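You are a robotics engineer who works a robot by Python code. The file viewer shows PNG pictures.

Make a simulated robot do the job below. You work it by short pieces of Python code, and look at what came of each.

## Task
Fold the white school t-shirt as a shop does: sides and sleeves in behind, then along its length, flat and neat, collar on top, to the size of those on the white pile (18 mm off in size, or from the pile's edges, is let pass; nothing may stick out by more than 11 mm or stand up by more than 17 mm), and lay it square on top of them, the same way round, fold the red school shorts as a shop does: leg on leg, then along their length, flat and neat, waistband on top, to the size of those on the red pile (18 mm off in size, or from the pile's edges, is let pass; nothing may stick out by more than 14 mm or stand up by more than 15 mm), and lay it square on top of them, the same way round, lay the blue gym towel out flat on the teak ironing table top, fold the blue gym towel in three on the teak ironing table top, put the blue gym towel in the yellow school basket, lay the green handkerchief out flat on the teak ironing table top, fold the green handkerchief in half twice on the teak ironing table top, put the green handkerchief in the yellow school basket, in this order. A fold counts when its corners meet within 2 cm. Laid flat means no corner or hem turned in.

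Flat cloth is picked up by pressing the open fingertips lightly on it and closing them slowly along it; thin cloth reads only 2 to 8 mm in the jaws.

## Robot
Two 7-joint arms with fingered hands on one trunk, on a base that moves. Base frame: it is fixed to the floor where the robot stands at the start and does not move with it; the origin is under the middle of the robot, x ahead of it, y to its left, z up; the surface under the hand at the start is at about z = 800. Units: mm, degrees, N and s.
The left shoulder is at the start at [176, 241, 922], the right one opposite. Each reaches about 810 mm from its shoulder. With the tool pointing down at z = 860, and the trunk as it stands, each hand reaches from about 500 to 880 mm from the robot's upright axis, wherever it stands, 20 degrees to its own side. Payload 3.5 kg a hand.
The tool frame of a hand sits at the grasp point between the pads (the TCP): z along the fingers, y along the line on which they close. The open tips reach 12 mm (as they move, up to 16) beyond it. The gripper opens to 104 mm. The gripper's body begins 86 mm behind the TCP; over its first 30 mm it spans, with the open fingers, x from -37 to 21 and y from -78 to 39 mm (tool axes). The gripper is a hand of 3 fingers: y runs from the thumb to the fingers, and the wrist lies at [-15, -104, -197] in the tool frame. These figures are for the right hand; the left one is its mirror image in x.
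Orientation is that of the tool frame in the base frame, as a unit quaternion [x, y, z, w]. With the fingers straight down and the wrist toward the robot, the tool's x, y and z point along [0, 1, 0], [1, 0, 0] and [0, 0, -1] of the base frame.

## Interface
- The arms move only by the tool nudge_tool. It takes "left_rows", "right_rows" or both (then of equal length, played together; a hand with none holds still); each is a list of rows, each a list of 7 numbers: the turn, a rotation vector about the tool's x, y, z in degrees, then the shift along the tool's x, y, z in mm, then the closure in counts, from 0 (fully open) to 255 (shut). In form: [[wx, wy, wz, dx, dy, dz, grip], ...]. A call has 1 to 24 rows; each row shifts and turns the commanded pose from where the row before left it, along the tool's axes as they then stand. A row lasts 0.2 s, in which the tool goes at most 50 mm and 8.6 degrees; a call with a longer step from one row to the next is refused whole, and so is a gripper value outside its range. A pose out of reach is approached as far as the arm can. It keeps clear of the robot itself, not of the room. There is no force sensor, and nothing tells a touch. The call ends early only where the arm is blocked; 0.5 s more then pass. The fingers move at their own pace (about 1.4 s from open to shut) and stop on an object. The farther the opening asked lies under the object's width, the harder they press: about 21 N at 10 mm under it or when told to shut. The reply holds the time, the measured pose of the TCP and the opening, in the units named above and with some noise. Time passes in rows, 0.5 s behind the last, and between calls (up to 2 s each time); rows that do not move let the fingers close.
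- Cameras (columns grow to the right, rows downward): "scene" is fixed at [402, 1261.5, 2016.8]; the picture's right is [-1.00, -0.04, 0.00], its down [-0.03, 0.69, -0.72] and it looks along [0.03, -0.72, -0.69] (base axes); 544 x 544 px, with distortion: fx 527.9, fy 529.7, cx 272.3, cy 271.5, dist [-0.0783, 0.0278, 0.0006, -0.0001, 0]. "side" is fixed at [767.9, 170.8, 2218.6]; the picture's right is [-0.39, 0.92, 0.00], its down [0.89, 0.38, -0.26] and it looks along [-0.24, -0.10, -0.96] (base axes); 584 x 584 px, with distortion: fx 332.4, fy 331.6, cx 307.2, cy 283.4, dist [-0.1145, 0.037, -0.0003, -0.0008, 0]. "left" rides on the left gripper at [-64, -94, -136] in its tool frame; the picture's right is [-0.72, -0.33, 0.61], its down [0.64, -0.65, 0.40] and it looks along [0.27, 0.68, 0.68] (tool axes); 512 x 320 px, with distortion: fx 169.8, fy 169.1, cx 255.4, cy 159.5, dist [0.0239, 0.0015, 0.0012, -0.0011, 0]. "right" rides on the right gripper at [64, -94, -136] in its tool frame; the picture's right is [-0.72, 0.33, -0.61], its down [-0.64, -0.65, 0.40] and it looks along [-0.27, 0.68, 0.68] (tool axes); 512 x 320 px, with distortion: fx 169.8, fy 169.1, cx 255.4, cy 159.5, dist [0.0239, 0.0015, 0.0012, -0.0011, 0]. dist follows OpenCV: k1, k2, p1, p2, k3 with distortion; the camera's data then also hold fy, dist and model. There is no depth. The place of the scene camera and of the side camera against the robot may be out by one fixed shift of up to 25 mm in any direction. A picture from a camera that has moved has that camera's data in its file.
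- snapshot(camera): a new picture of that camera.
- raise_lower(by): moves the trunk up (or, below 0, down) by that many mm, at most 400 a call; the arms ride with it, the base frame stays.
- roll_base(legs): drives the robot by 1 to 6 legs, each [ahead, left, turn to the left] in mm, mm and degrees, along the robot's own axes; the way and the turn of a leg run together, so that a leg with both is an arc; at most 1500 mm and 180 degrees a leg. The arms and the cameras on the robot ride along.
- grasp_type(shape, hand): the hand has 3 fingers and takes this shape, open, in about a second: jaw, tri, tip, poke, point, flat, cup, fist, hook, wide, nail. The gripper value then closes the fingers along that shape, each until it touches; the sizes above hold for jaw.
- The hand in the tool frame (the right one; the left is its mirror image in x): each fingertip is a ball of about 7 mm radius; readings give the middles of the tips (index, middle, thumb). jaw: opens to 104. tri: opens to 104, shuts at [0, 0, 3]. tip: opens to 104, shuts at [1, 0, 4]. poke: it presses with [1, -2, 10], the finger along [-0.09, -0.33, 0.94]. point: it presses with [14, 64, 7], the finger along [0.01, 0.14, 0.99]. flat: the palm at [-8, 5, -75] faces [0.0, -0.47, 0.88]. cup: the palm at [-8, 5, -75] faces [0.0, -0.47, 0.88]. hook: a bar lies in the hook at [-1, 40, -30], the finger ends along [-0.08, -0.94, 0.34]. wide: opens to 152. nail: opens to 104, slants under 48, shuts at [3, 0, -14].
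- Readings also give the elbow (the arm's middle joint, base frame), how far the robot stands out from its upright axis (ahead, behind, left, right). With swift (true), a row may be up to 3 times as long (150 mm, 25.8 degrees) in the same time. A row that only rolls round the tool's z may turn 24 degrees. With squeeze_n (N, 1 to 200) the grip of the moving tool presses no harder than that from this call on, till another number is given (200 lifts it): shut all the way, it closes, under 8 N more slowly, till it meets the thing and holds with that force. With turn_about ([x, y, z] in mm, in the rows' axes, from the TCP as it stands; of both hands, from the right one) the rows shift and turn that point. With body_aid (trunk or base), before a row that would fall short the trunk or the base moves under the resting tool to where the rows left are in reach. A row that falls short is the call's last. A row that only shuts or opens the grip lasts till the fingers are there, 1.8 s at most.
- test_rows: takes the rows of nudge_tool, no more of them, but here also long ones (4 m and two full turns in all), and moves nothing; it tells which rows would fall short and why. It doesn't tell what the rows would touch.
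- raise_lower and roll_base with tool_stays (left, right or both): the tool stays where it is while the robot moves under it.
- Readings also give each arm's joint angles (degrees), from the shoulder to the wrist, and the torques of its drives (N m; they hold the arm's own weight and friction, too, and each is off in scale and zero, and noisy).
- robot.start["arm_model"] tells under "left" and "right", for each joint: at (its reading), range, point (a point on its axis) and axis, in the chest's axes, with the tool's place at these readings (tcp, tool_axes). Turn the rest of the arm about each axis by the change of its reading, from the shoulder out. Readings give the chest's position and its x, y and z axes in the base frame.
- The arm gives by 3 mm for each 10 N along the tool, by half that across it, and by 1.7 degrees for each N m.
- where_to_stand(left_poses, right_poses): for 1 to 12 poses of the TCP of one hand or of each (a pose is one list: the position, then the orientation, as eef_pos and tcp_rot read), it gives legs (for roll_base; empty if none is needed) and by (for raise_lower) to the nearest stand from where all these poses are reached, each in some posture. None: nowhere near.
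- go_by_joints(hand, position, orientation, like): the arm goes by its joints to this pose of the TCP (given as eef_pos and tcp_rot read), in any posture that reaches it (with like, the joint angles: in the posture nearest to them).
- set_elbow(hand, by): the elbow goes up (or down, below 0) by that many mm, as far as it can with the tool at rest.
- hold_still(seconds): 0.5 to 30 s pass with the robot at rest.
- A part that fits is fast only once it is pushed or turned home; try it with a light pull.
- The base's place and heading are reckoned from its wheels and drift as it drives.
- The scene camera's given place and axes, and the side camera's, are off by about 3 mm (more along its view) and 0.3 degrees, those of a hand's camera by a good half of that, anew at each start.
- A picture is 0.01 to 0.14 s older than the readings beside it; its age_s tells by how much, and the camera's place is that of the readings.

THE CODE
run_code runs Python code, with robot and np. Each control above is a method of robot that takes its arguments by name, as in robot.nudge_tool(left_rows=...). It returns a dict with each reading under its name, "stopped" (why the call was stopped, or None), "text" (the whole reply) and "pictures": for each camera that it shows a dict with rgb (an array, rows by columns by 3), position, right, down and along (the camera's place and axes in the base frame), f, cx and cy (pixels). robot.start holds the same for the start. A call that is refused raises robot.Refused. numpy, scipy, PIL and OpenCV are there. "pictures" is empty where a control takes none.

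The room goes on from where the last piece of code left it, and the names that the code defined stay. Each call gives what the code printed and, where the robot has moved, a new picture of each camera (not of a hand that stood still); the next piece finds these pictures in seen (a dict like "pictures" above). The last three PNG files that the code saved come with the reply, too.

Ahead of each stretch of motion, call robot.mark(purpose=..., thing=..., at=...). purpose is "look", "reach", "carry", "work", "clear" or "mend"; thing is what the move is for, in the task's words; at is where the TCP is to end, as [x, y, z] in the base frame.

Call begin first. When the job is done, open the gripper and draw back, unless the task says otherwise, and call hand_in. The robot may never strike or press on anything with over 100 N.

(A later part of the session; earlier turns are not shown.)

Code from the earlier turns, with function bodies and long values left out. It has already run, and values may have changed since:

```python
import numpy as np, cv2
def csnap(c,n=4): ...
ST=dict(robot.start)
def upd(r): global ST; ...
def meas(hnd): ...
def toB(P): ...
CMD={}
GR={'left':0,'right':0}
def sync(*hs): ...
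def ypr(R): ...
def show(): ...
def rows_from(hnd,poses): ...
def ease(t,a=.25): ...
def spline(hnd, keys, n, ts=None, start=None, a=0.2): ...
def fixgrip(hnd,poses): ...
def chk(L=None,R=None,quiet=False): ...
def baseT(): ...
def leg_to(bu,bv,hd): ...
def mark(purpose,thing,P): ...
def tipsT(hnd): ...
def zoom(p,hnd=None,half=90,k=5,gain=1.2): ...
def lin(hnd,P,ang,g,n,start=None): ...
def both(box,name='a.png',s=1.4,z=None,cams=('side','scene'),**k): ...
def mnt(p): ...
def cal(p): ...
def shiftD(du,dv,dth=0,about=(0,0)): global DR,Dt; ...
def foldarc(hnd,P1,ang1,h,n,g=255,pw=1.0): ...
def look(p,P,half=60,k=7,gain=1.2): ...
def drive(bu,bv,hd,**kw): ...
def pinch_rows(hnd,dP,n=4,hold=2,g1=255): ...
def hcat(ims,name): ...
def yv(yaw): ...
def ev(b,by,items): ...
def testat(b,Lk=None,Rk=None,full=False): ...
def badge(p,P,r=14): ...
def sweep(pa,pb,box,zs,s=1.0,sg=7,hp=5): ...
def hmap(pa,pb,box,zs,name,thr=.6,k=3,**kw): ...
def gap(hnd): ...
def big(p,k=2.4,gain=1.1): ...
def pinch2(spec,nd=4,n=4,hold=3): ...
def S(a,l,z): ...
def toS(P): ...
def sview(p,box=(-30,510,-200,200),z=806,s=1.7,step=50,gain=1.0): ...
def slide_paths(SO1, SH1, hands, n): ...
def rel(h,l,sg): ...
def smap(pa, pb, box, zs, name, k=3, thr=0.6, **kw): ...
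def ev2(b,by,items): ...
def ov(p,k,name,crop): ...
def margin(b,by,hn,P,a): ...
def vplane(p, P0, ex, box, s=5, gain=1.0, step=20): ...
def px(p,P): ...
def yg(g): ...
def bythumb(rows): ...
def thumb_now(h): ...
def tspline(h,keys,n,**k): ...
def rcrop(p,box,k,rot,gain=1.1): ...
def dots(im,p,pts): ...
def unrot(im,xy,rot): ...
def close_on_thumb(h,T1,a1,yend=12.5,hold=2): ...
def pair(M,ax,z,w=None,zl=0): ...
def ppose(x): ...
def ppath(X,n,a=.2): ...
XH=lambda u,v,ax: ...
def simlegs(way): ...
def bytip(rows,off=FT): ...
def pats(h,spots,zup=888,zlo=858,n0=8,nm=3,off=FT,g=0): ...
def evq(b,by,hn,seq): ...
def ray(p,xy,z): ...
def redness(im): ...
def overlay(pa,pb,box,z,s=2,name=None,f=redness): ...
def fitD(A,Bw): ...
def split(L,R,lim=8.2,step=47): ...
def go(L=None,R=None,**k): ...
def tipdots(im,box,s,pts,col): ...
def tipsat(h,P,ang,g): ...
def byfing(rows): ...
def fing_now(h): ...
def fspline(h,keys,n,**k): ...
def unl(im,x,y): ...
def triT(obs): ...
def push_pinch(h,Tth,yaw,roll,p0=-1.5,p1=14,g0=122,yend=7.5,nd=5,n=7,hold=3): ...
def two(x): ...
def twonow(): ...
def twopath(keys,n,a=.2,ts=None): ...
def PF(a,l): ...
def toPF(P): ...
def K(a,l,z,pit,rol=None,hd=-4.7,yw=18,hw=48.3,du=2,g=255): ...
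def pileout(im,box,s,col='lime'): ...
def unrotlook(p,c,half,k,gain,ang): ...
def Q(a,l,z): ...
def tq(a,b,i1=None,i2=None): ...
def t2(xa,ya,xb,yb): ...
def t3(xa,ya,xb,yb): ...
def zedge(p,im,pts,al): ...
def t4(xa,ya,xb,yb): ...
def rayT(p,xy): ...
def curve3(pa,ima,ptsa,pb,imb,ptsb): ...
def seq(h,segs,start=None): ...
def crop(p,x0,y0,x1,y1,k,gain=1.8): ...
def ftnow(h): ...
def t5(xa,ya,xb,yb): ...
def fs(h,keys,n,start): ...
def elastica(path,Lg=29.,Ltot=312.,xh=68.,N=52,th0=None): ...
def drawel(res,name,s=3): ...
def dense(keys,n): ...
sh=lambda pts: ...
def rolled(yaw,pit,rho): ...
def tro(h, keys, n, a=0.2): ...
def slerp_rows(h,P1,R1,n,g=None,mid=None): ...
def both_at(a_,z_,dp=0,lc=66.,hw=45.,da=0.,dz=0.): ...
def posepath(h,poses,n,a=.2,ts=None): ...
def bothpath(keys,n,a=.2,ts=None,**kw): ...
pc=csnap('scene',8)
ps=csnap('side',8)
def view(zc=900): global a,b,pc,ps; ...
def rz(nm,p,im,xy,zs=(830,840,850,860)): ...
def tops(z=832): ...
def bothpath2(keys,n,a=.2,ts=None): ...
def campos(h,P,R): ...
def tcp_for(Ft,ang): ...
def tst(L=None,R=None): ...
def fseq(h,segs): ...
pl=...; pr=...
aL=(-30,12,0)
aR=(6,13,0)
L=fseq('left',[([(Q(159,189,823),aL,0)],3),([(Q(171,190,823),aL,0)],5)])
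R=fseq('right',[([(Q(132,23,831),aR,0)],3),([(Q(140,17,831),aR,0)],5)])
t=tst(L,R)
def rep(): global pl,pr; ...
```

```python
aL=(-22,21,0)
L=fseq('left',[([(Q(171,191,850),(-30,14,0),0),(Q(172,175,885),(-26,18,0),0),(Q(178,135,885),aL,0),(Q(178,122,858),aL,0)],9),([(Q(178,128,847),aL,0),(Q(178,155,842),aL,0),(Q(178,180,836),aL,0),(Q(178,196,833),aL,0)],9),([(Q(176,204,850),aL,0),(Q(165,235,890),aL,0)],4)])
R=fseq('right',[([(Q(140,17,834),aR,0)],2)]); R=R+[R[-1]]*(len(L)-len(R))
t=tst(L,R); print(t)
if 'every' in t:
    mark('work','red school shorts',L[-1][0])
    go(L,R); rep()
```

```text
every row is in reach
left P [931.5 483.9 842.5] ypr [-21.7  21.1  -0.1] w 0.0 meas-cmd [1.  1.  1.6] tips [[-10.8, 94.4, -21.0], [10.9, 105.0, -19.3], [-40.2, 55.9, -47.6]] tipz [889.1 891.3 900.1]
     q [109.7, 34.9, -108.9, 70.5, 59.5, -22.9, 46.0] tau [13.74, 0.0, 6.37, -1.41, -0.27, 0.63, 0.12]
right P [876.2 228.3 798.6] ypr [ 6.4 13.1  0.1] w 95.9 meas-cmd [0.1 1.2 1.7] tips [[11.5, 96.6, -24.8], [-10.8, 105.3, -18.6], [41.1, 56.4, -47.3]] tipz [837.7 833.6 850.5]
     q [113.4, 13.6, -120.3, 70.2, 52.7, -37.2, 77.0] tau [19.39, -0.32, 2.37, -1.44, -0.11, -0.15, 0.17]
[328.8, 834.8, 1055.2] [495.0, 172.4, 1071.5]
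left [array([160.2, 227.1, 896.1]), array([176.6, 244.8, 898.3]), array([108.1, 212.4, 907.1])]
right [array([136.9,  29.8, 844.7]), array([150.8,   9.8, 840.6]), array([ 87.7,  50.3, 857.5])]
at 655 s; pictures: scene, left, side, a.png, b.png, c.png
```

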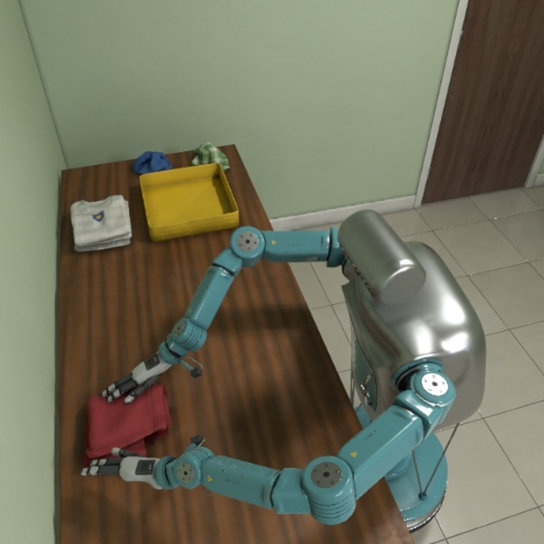

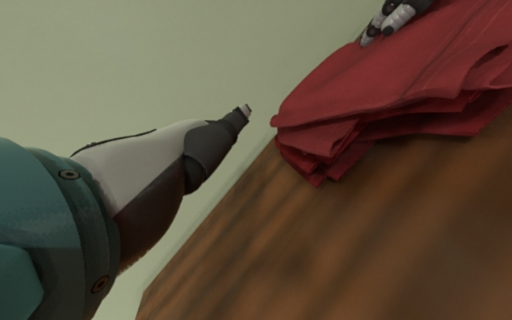

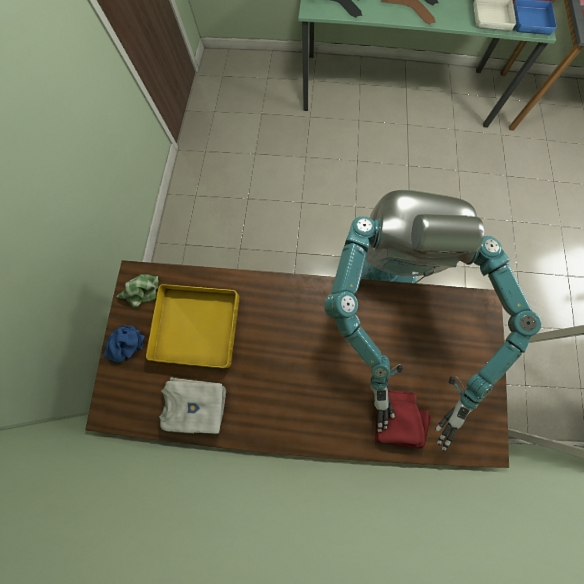

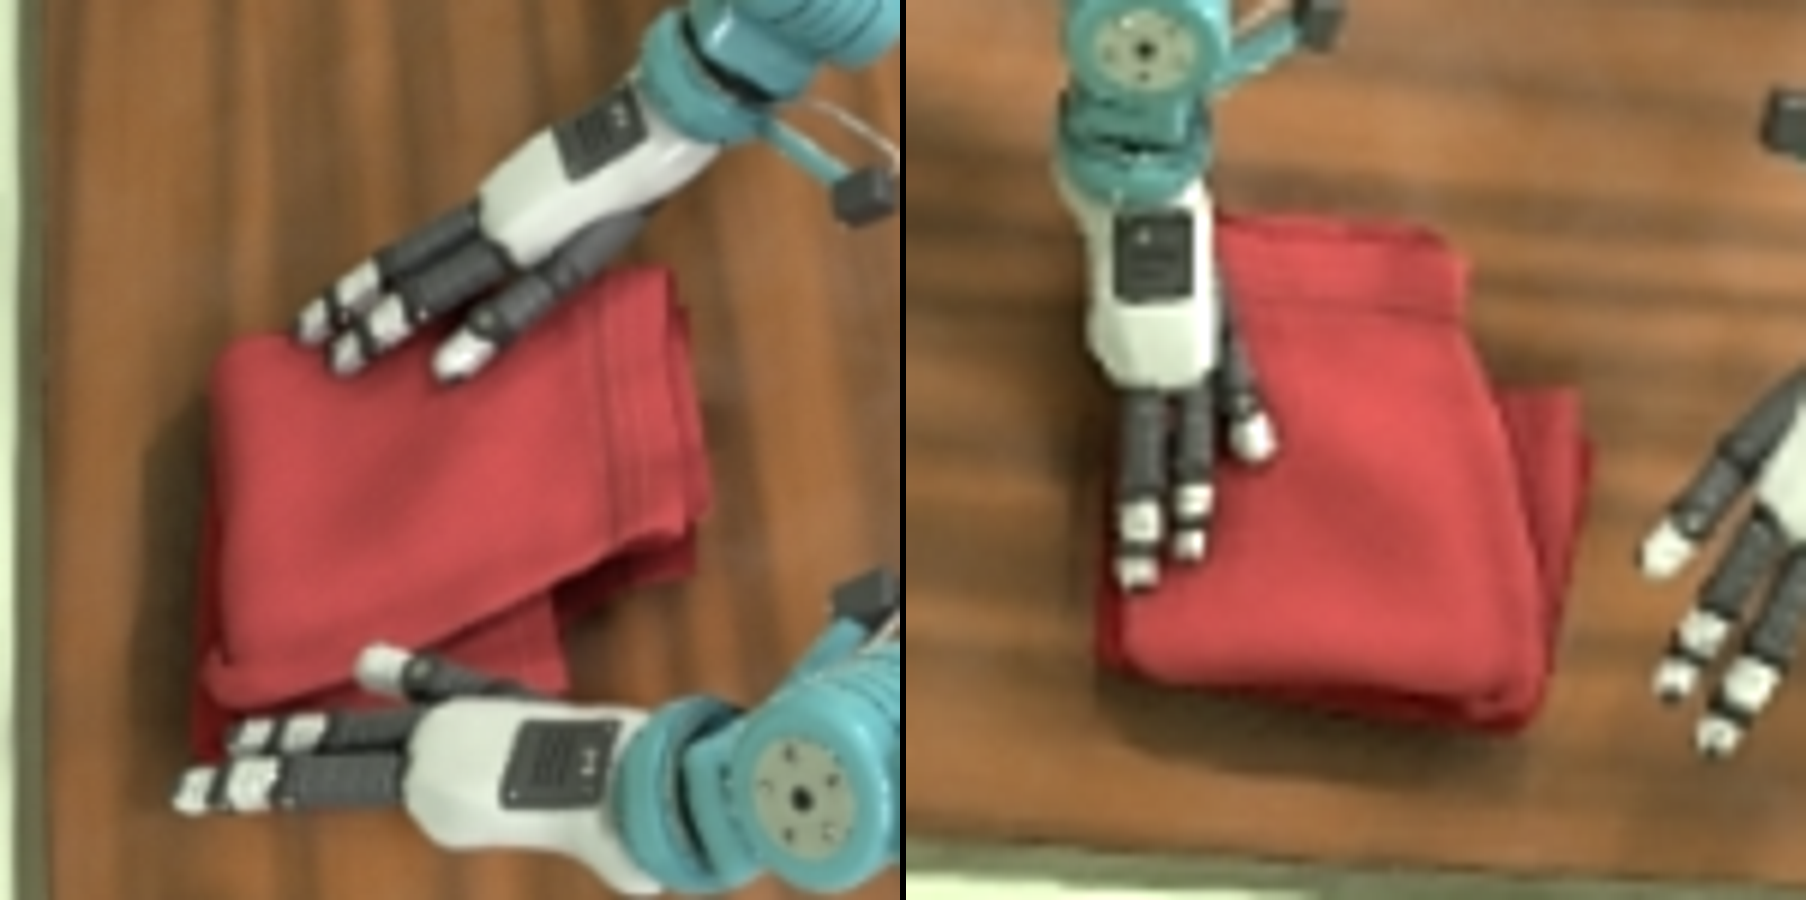

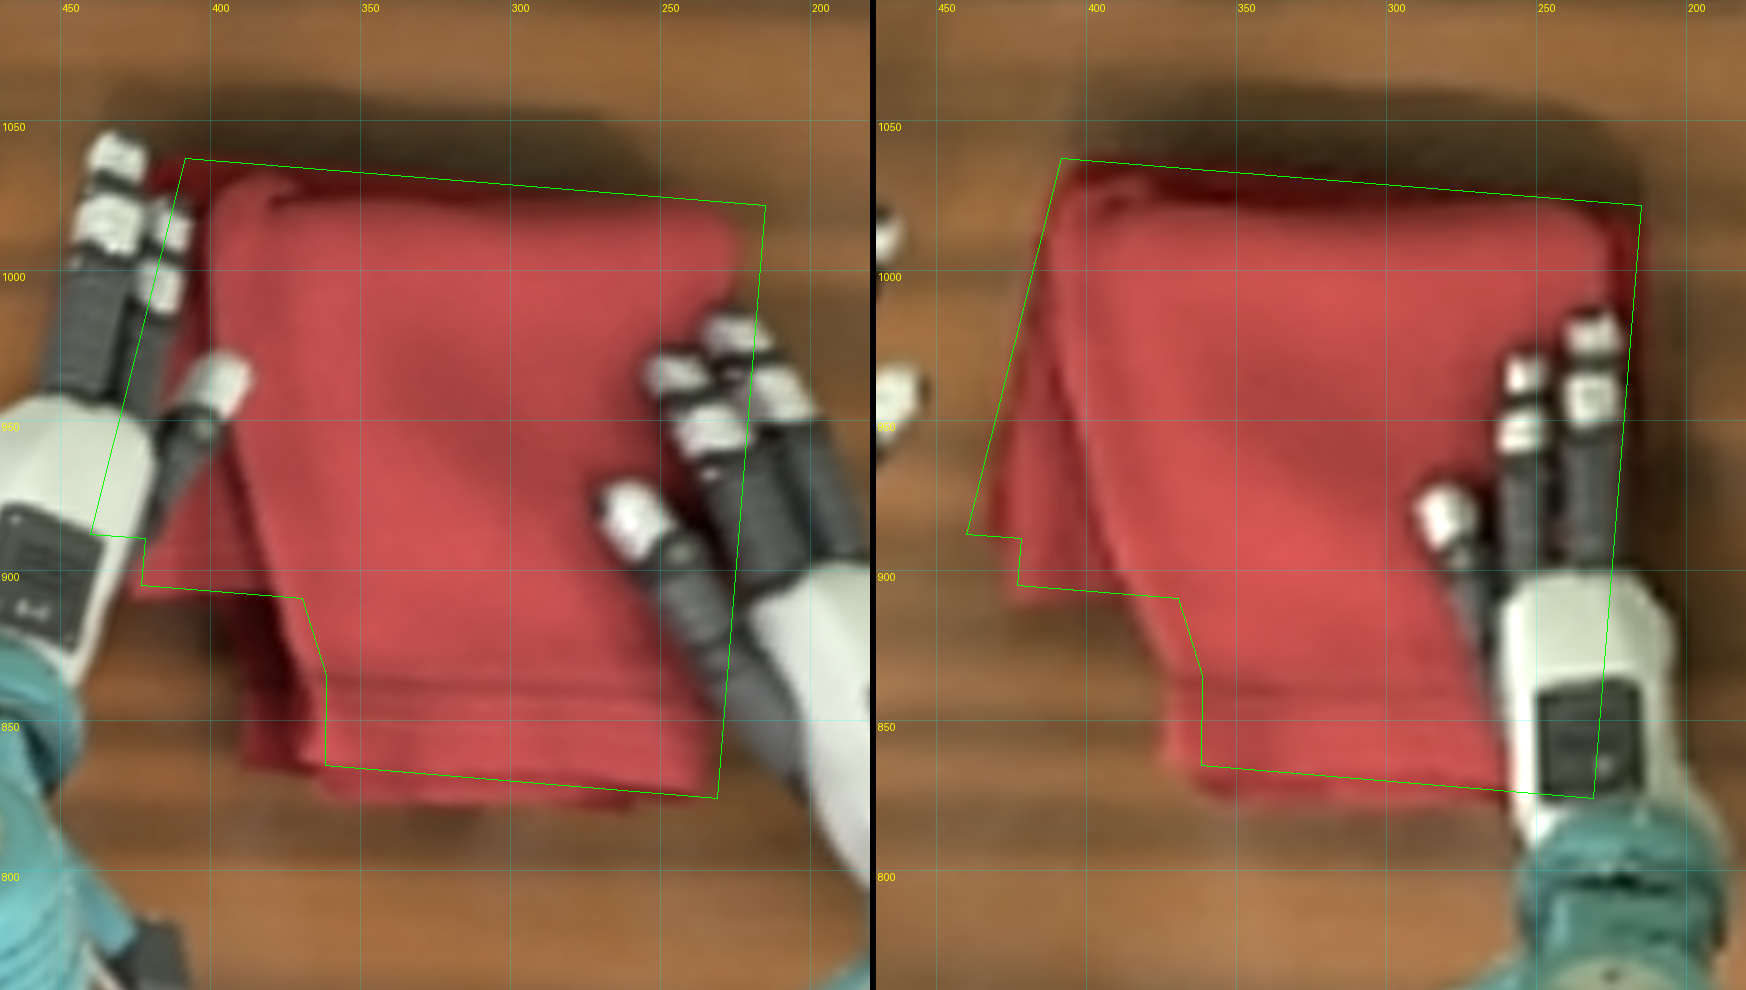

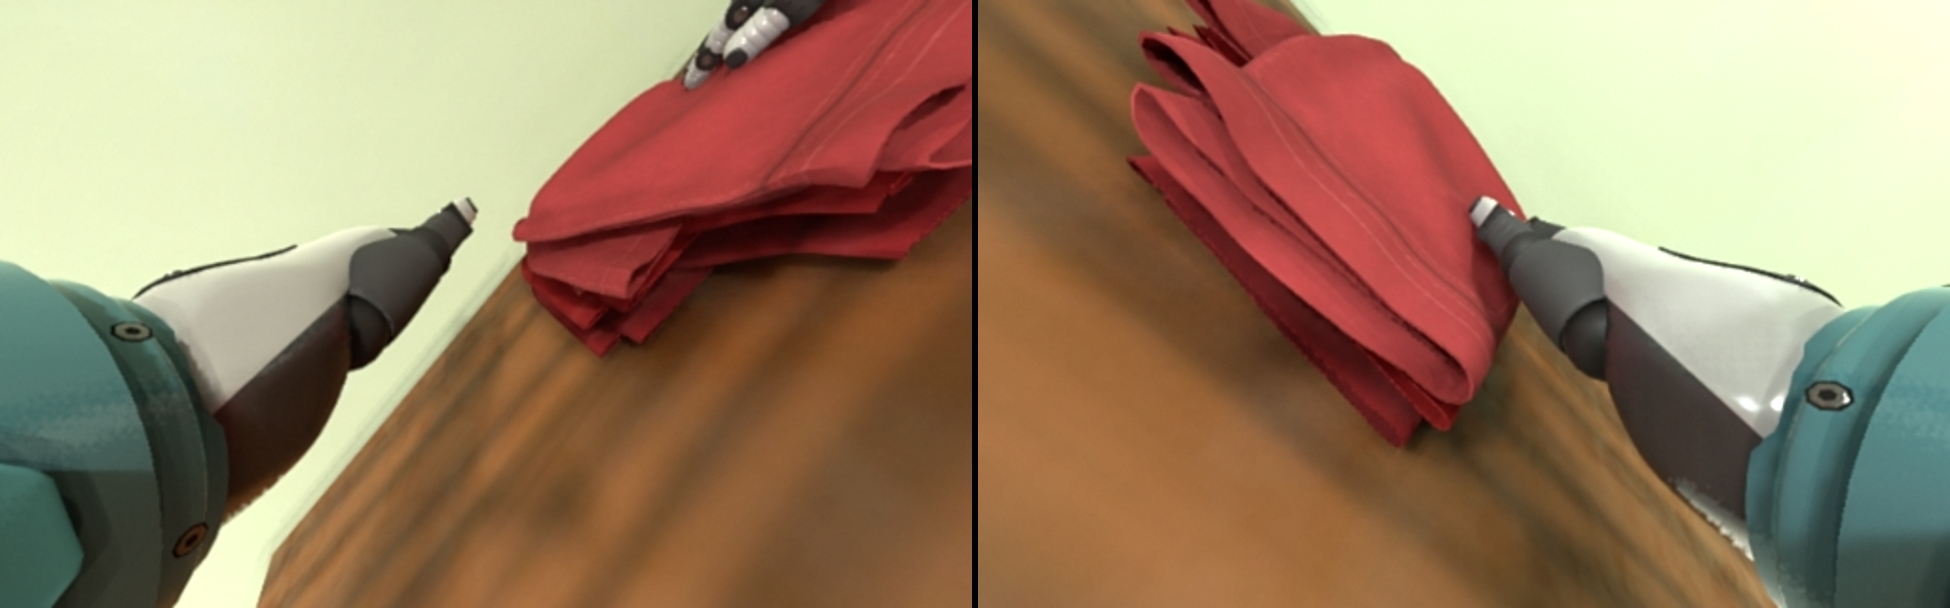

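```python
aL=(-28,13,0)
L=fseq('left',[([(Q(100,205,880),(-26,16,0),0),(Q(76,184,858),aL,0),(Q(74,182,838),aL,0)],7),([(Q(74,182,823),aL,0)],3),([(Q(75,197,822),aL,0)],5),([(Q(75,198,842),aL,0),(Q(90,240,885),(-24,18,0),0)],5)])
t=tst(L,None); print(t)
if 'every' in t:
    mark('work','red school shorts',L[14][0])
    go(L,None); rep()
```

```text
every row is in reach
left P [855.4 499.5 840. ] ypr [-23.6  18.3   0.1] w 96.1 meas-cmd [ 0.4  1.8 -0.3] tips [[-10.5, 96.8, -25.0], [11.0, 105.5, -20.3], [-40.2, 55.9, -47.6]] tipz [887.1 885.4 895.6]
     q [112.1, 47.4, -108.6, 93.4, 49.2, -30.9, 55.1] tau [11.35, -0.07, 7.13, -0.87, -0.41, 0.37, 0.1]
right P [876.2 228.3 798.6] ypr [ 6.3 13.   0.2] w 0.0 meas-cmd [0.1 1.2 1.7] tips [[11.6, 96.8, -24.2], [-10.8, 105.9, -19.6], [41.1, 56.4, -47.3]] tipz [837.  834.5 850.5]
     q [113.2, 13.5, -120.4, 70.0, 52.7, -37.1, 77.0] tau [19.82, -0.34, 2.4, -1.26, -0.06, -0.03, 0.1]
[279.4, 875.9, 1064.7] [495.9, 175.8, 1071.3]
left [array([ 85.5, 232.9, 894.1]), array([101.6, 250.1, 892.4]), array([ 32.4, 219.7, 902.6])]
right [array([137.3,  29.8, 844. ]), array([151.3,   9.7, 841.5]), array([ 87.9,  50.2, 857.5])]
at 660 s; pictures: scene, right, left, side, a.png, b.png, c.png
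```

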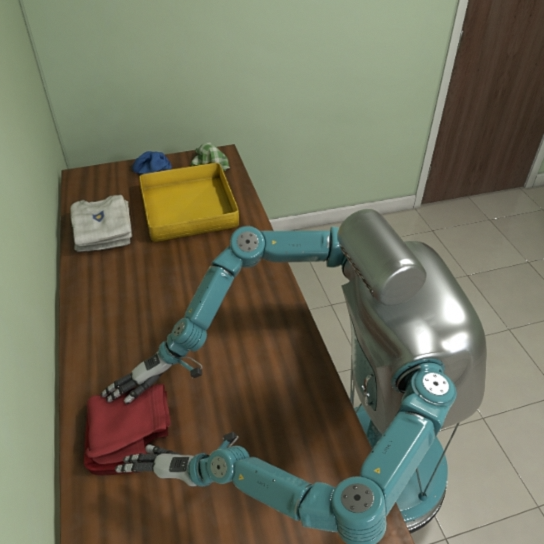

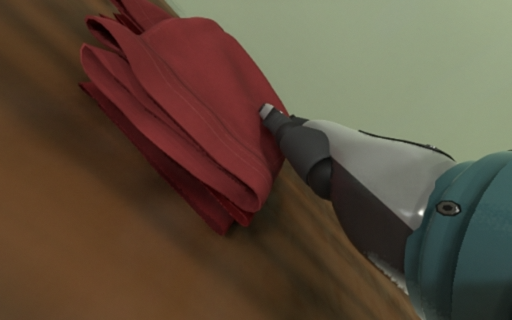

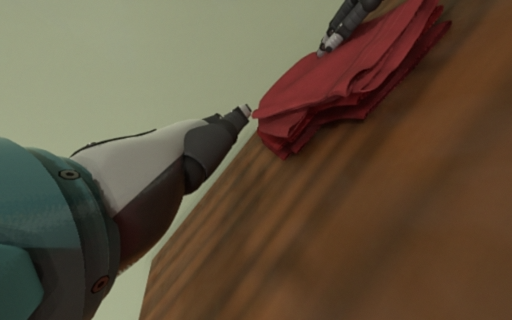

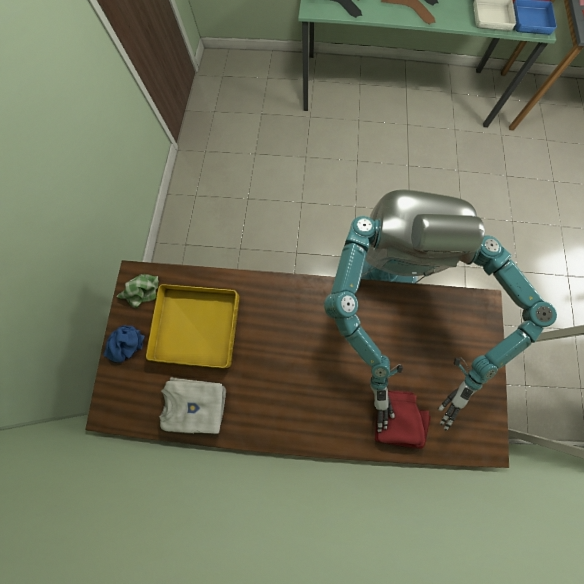

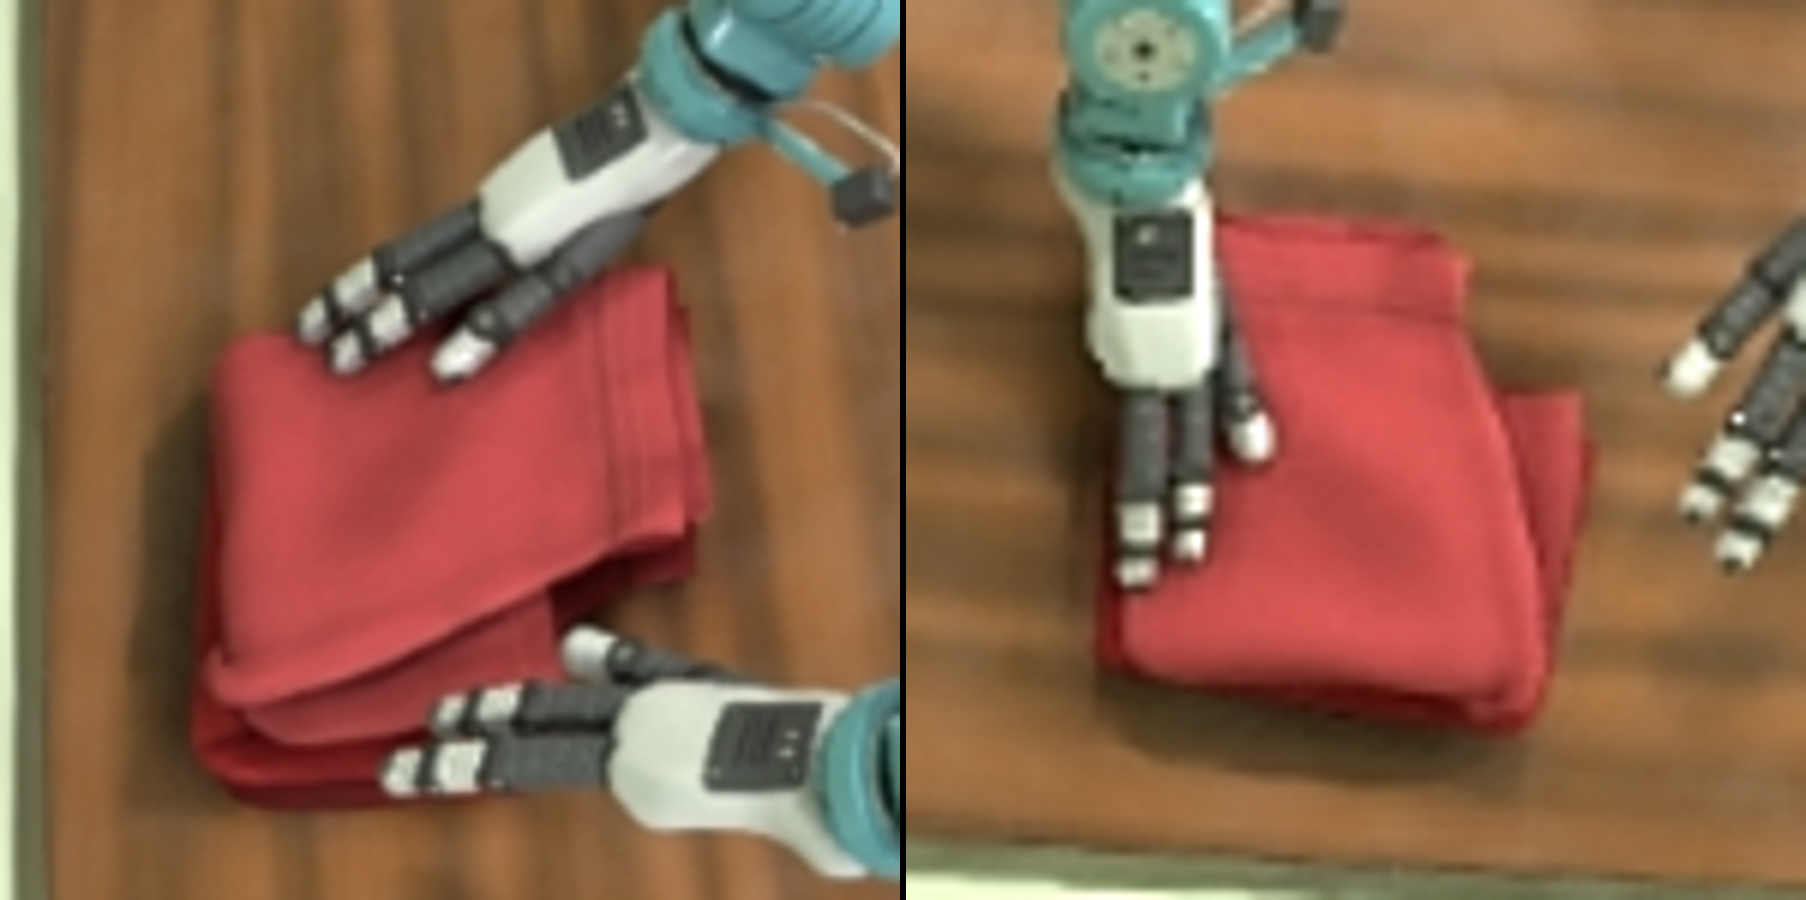

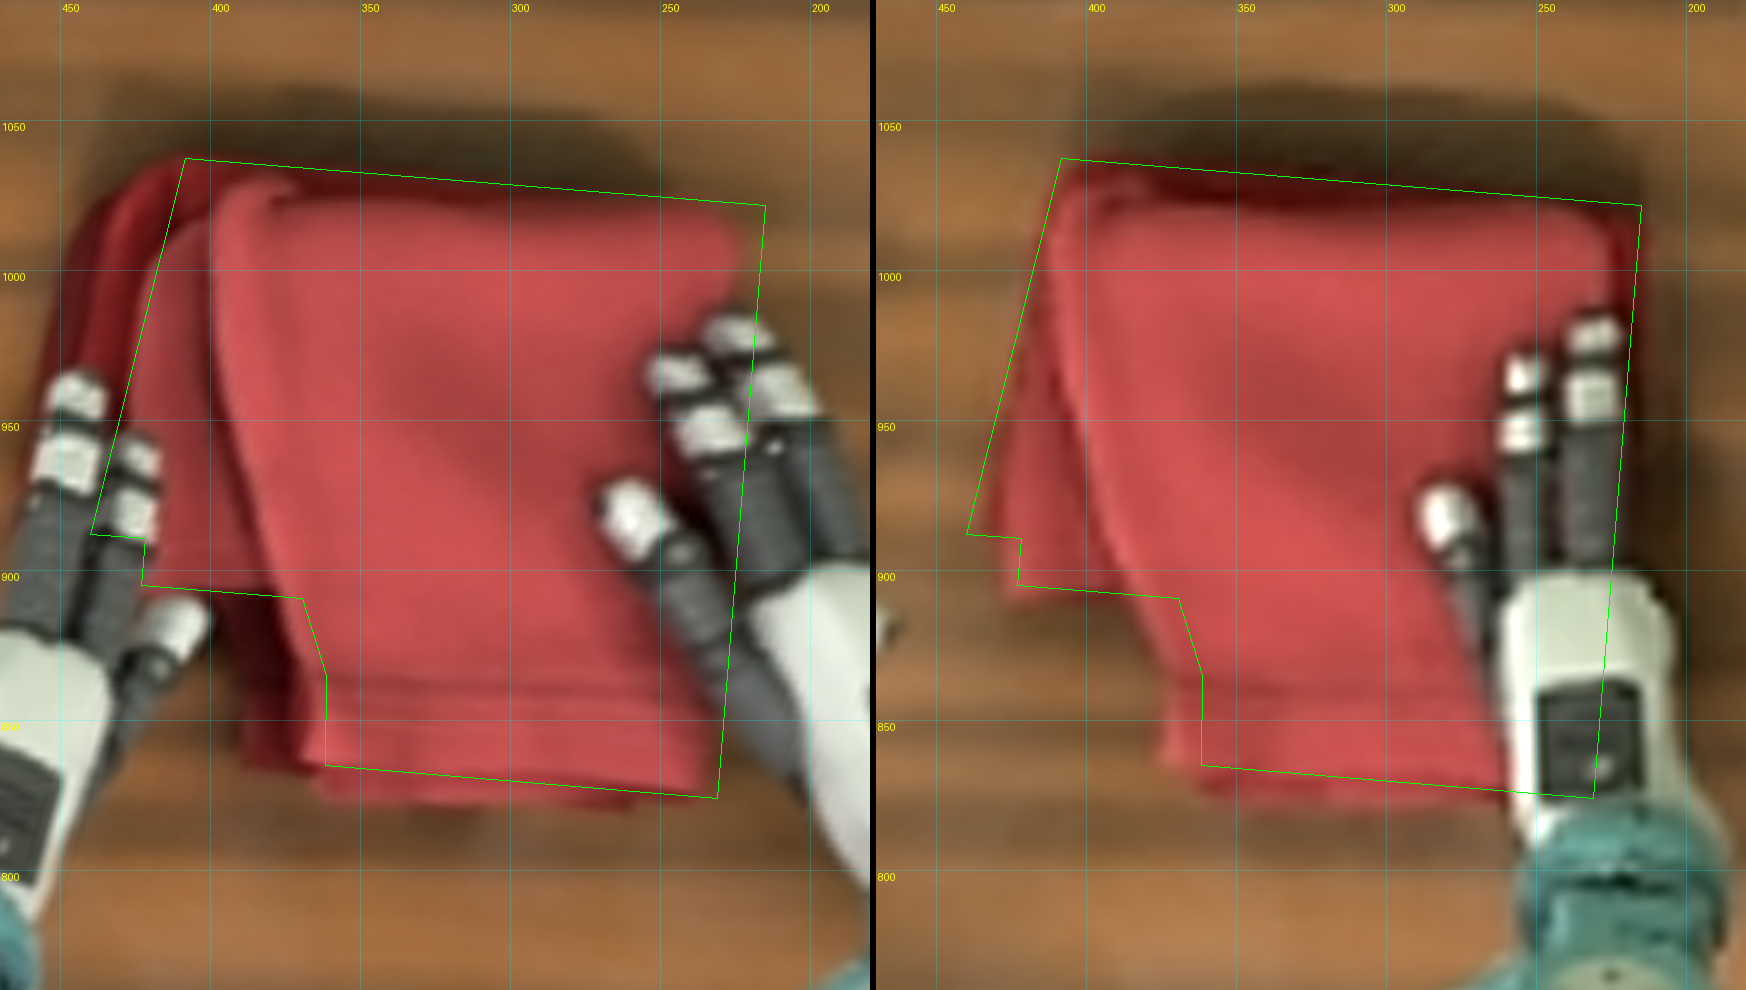

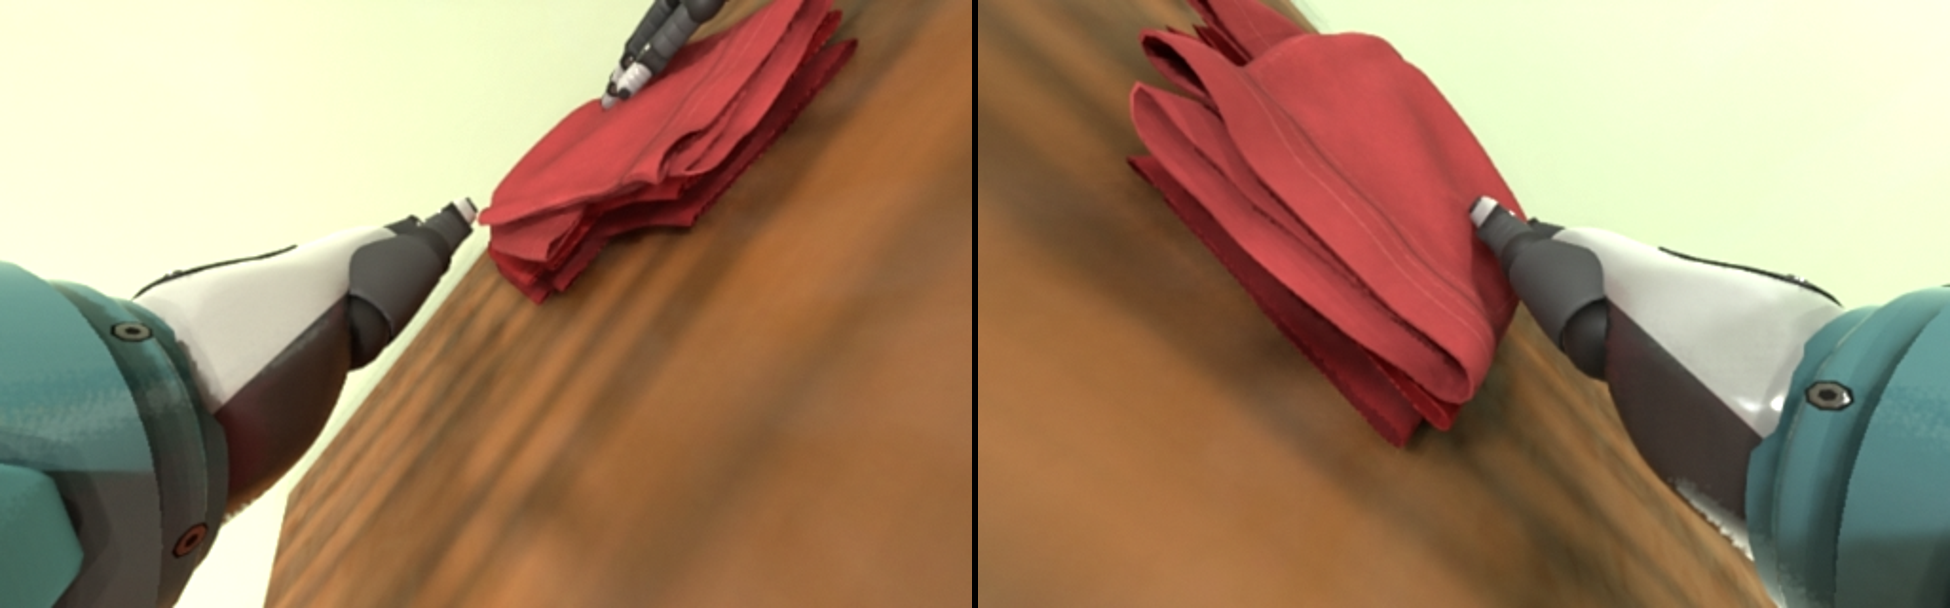

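```python
pl=csnap('left',6); pr=csnap('right',6); pc=csnap('scene',8); ps=csnap('side',8)
A=crop(pl,245,90,335,170,10,2.2); b=crop(ps,370,385,440,455,13,2.0)
hcat([A,b],'a.png')
B=crop(pr,190,90,310,245,6,2.0); a=crop(pc,80,378,178,480,10,1.7)
hcat([B,a],'b.png')
```

```text
at 660 s; pictures: a.png, b.png
```

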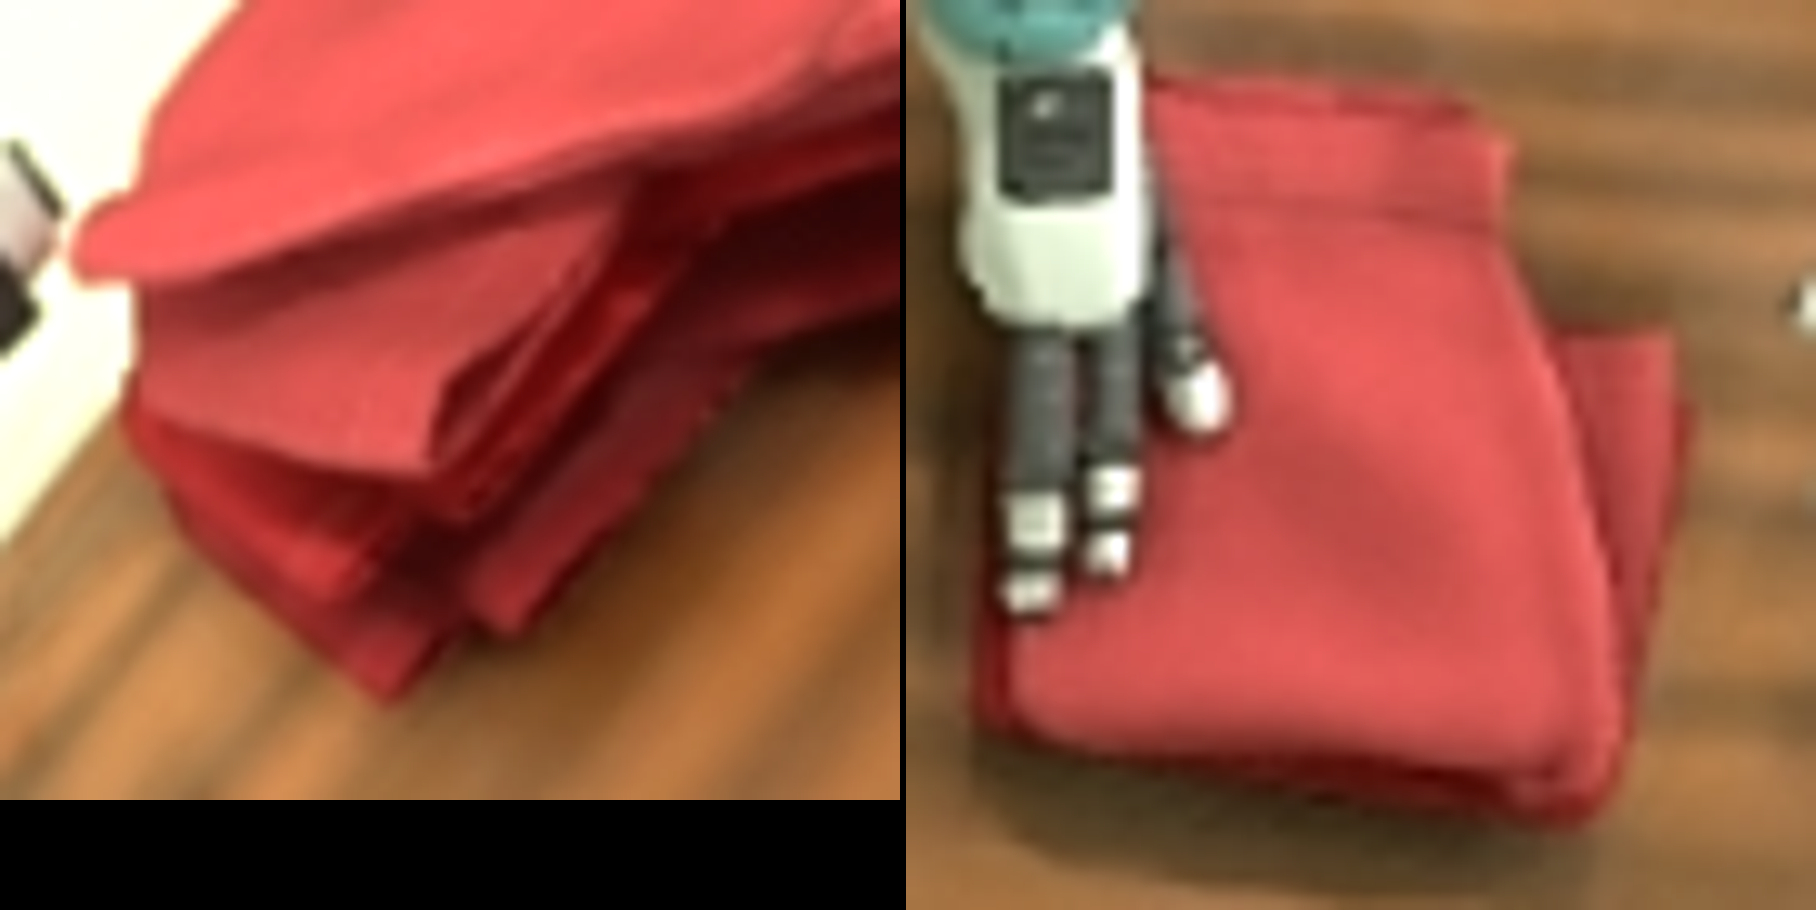

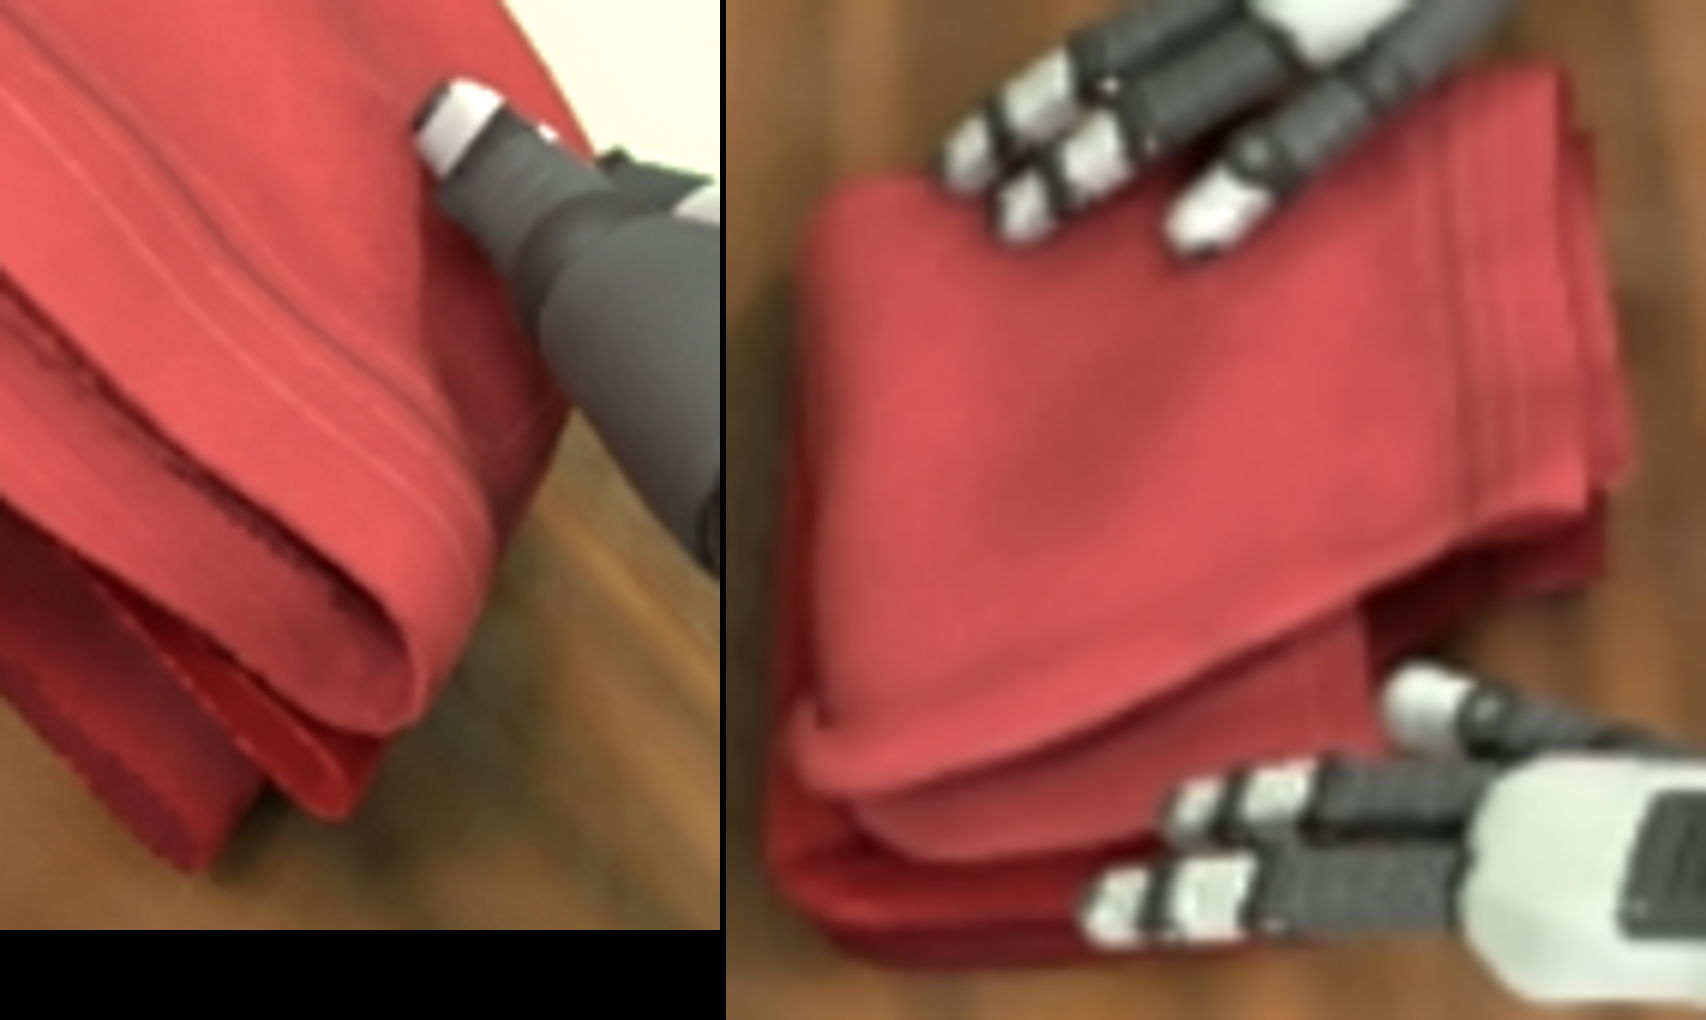

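```python
def tt(*obs):
    P,res=triT([(p,unl(im,x,y)) for p,im,x,y in obs]); return np.r_[toPF(P[:2]),P[2]].round(1),np.round(res,1)
print('my I hem',tt((pl,A,430,470),(ps,b,1676-906,332)))
print('pile O hem top',tt((pl,A,335,603),(ps,b,1695-906,408)))
print('pile O hem bottom',tt((pl,A,388,705),(ps,b,1695-906,408)))
print('my fold left',tt((pl,A,75,250),(ps,b,1600-906,785),(pc,a,800-726,775)))
print('my crease waist',tt((pr,B,425,680),(pc,a,1565-726,68)))
print('pile crease waist',tt((pr,B,345,812),(pc,a,1592-726,130)))
print('pile crease waist low',tt((pr,B,205,870),(pc,a,1592-726,130)))
print('my far crease',tt((ps,b,1020-906,715),(pc,a,825-726,195)))
print('my O waist left',tt((ps,b,1510-906,145),(pc,a,1583-726,508)))
rz('pile far right',ps,b,(975-906,725),(810,820,830)); rz('my crease',ps,b,(1012-906,660),(830,840,850))
rz('pile I hem',pl,A,(465,518),(815,820,825,830)); rz('pile I hem low',pl,A,(515,635),(800,805,810,815)); rz('pile O hem low',pl,A,(388,705),(800,805,810,815)); rz('pile O hem top',pl,A,(335,603),(812,816,820,825))
```

```text
my I hem (array([ 49.2, 200.9, 835.7]), array([1.6, 1.6]))
pile O hem top (array([ 72.6, 216. , 820. ]), array([0.4, 0.4]))
pile O hem bottom (array([ 73.5, 221.9, 802.1]), array([1.1, 1.1]))
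my fold left (array([184.9, 184.1, 852.4]), array([2.6, 2.6, 2.4]))
my crease waist (array([ -1.2,   8. , 842.3]), array([1.9, 1.9]))
pile crease waist (array([ -3. ,   4.1, 817.1]), array([7.9, 7.9]))
pile crease waist low (array([ -3.3,   1. , 799.2]), array([0., 0.]))
my far crease (array([190.1,  12.7, 840.4]), array([0.9, 0.9]))
my O waist left (array([  1. , 142.1, 844. ]), array([0.1, 0.1]))
pile far right [(810, [199.0, 6.0]), (820, [197.0, 4.0]), (830, [196.0, 2.0])]
my crease [(830, [175.0, 10.0]), (840, [174.0, 8.0]), (850, [172.0, 6.0])]
pile I hem [(815, [68.0, 195.0]), (820, [60.0, 197.0]), (825, [51.0, 200.0]), (830, [43.0, 202.0])]
pile I hem low [(800, [62.0, 203.0]), (805, [55.0, 205.0]), (810, [48.0, 207.0]), (815, [40.0, 208.0])]
pile O hem low [(800, [76.0, 221.0]), (805, [68.0, 222.0]), (810, [60.0, 223.0]), (815, [53.0, 224.0])]
pile O hem top [(812, [86.0, 213.0]), (816, [79.0, 214.0]), (820, [72.0, 216.0]), (825, [63.0, 217.0])]
at 660 s; pictures: none, as the robot has not moved
```

```python
aL=(-28,12,0); aR=(5,13,0)
L=fseq('left',[([(Q(84,215,880),(-26,16,0),0),(Q(77,186,858),aL,0),(Q(75,181,840),aL,0)],9),([(Q(75,181,821),aL,0)],3),([(Q(76,201,820),aL,0)],6)])
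R=fseq('right',[([(Q(138,17,856),aR,0),(Q(110,22,874),aR,0),(Q(40,32,872),aR,0),(Q(25,34,850),aR,0)],9),([(Q(24,34,828),aR,0)],3),([(Q(25,20,828),aR,0)],6)])
t=tst(L,R); print(t)
if 'every' in t:
    mark('work','red school shorts',L[-1][0])
    go(L,R); rep()
```

```text
every row is in reach
left P [839.8 463.9 791.8] ypr [-28.5  14.3   0.5] w 96.1 meas-cmd [ 3.1 -3.5  7.3] tips [[-11.5, 95.5, -24.9], [9.8, 107.0, -22.0], [-40.2, 55.9, -47.6]] tipz [832.5 832.7 844.4]
     q [108.9, 42.1, -111.0, 91.2, 49.2, -28.8, 54.2] tau [6.1, 3.47, 1.62, -1.79, 0.43, -1.78, 0.31]
right P [760.9 242.  796.3] ypr [ 6.1 13.5 -0.1] w 96.0 meas-cmd [-0.6  0.9  5.4] tips [[11.1, 95.8, -24.5], [-9.9, 107.1, -21.0], [41.1, 56.4, -47.3]] tipz [835.5 834.8 848.4]
     q [117.8, 22.5, -120.8, 104.5, 35.2, -56.0, 100.0] tau [13.89, 0.95, 0.97, -0.39, 0.71, -0.9, 0.29]
[299.0, 860.7, 1048.9] [492.9, 124.9, 1089.5]
left [array([ 70.9, 187.6, 839.5]), array([ 90.3, 202.3, 839.7]), array([ 19. , 179. , 851.4])]
right [array([ 20. ,  33.1, 842.5]), array([ 35.5,  14.7, 841.8]), array([-28.5,  54.4, 855.4])]
at 664 s; pictures: scene, right, left, side, a.png, b.png, c.png
```

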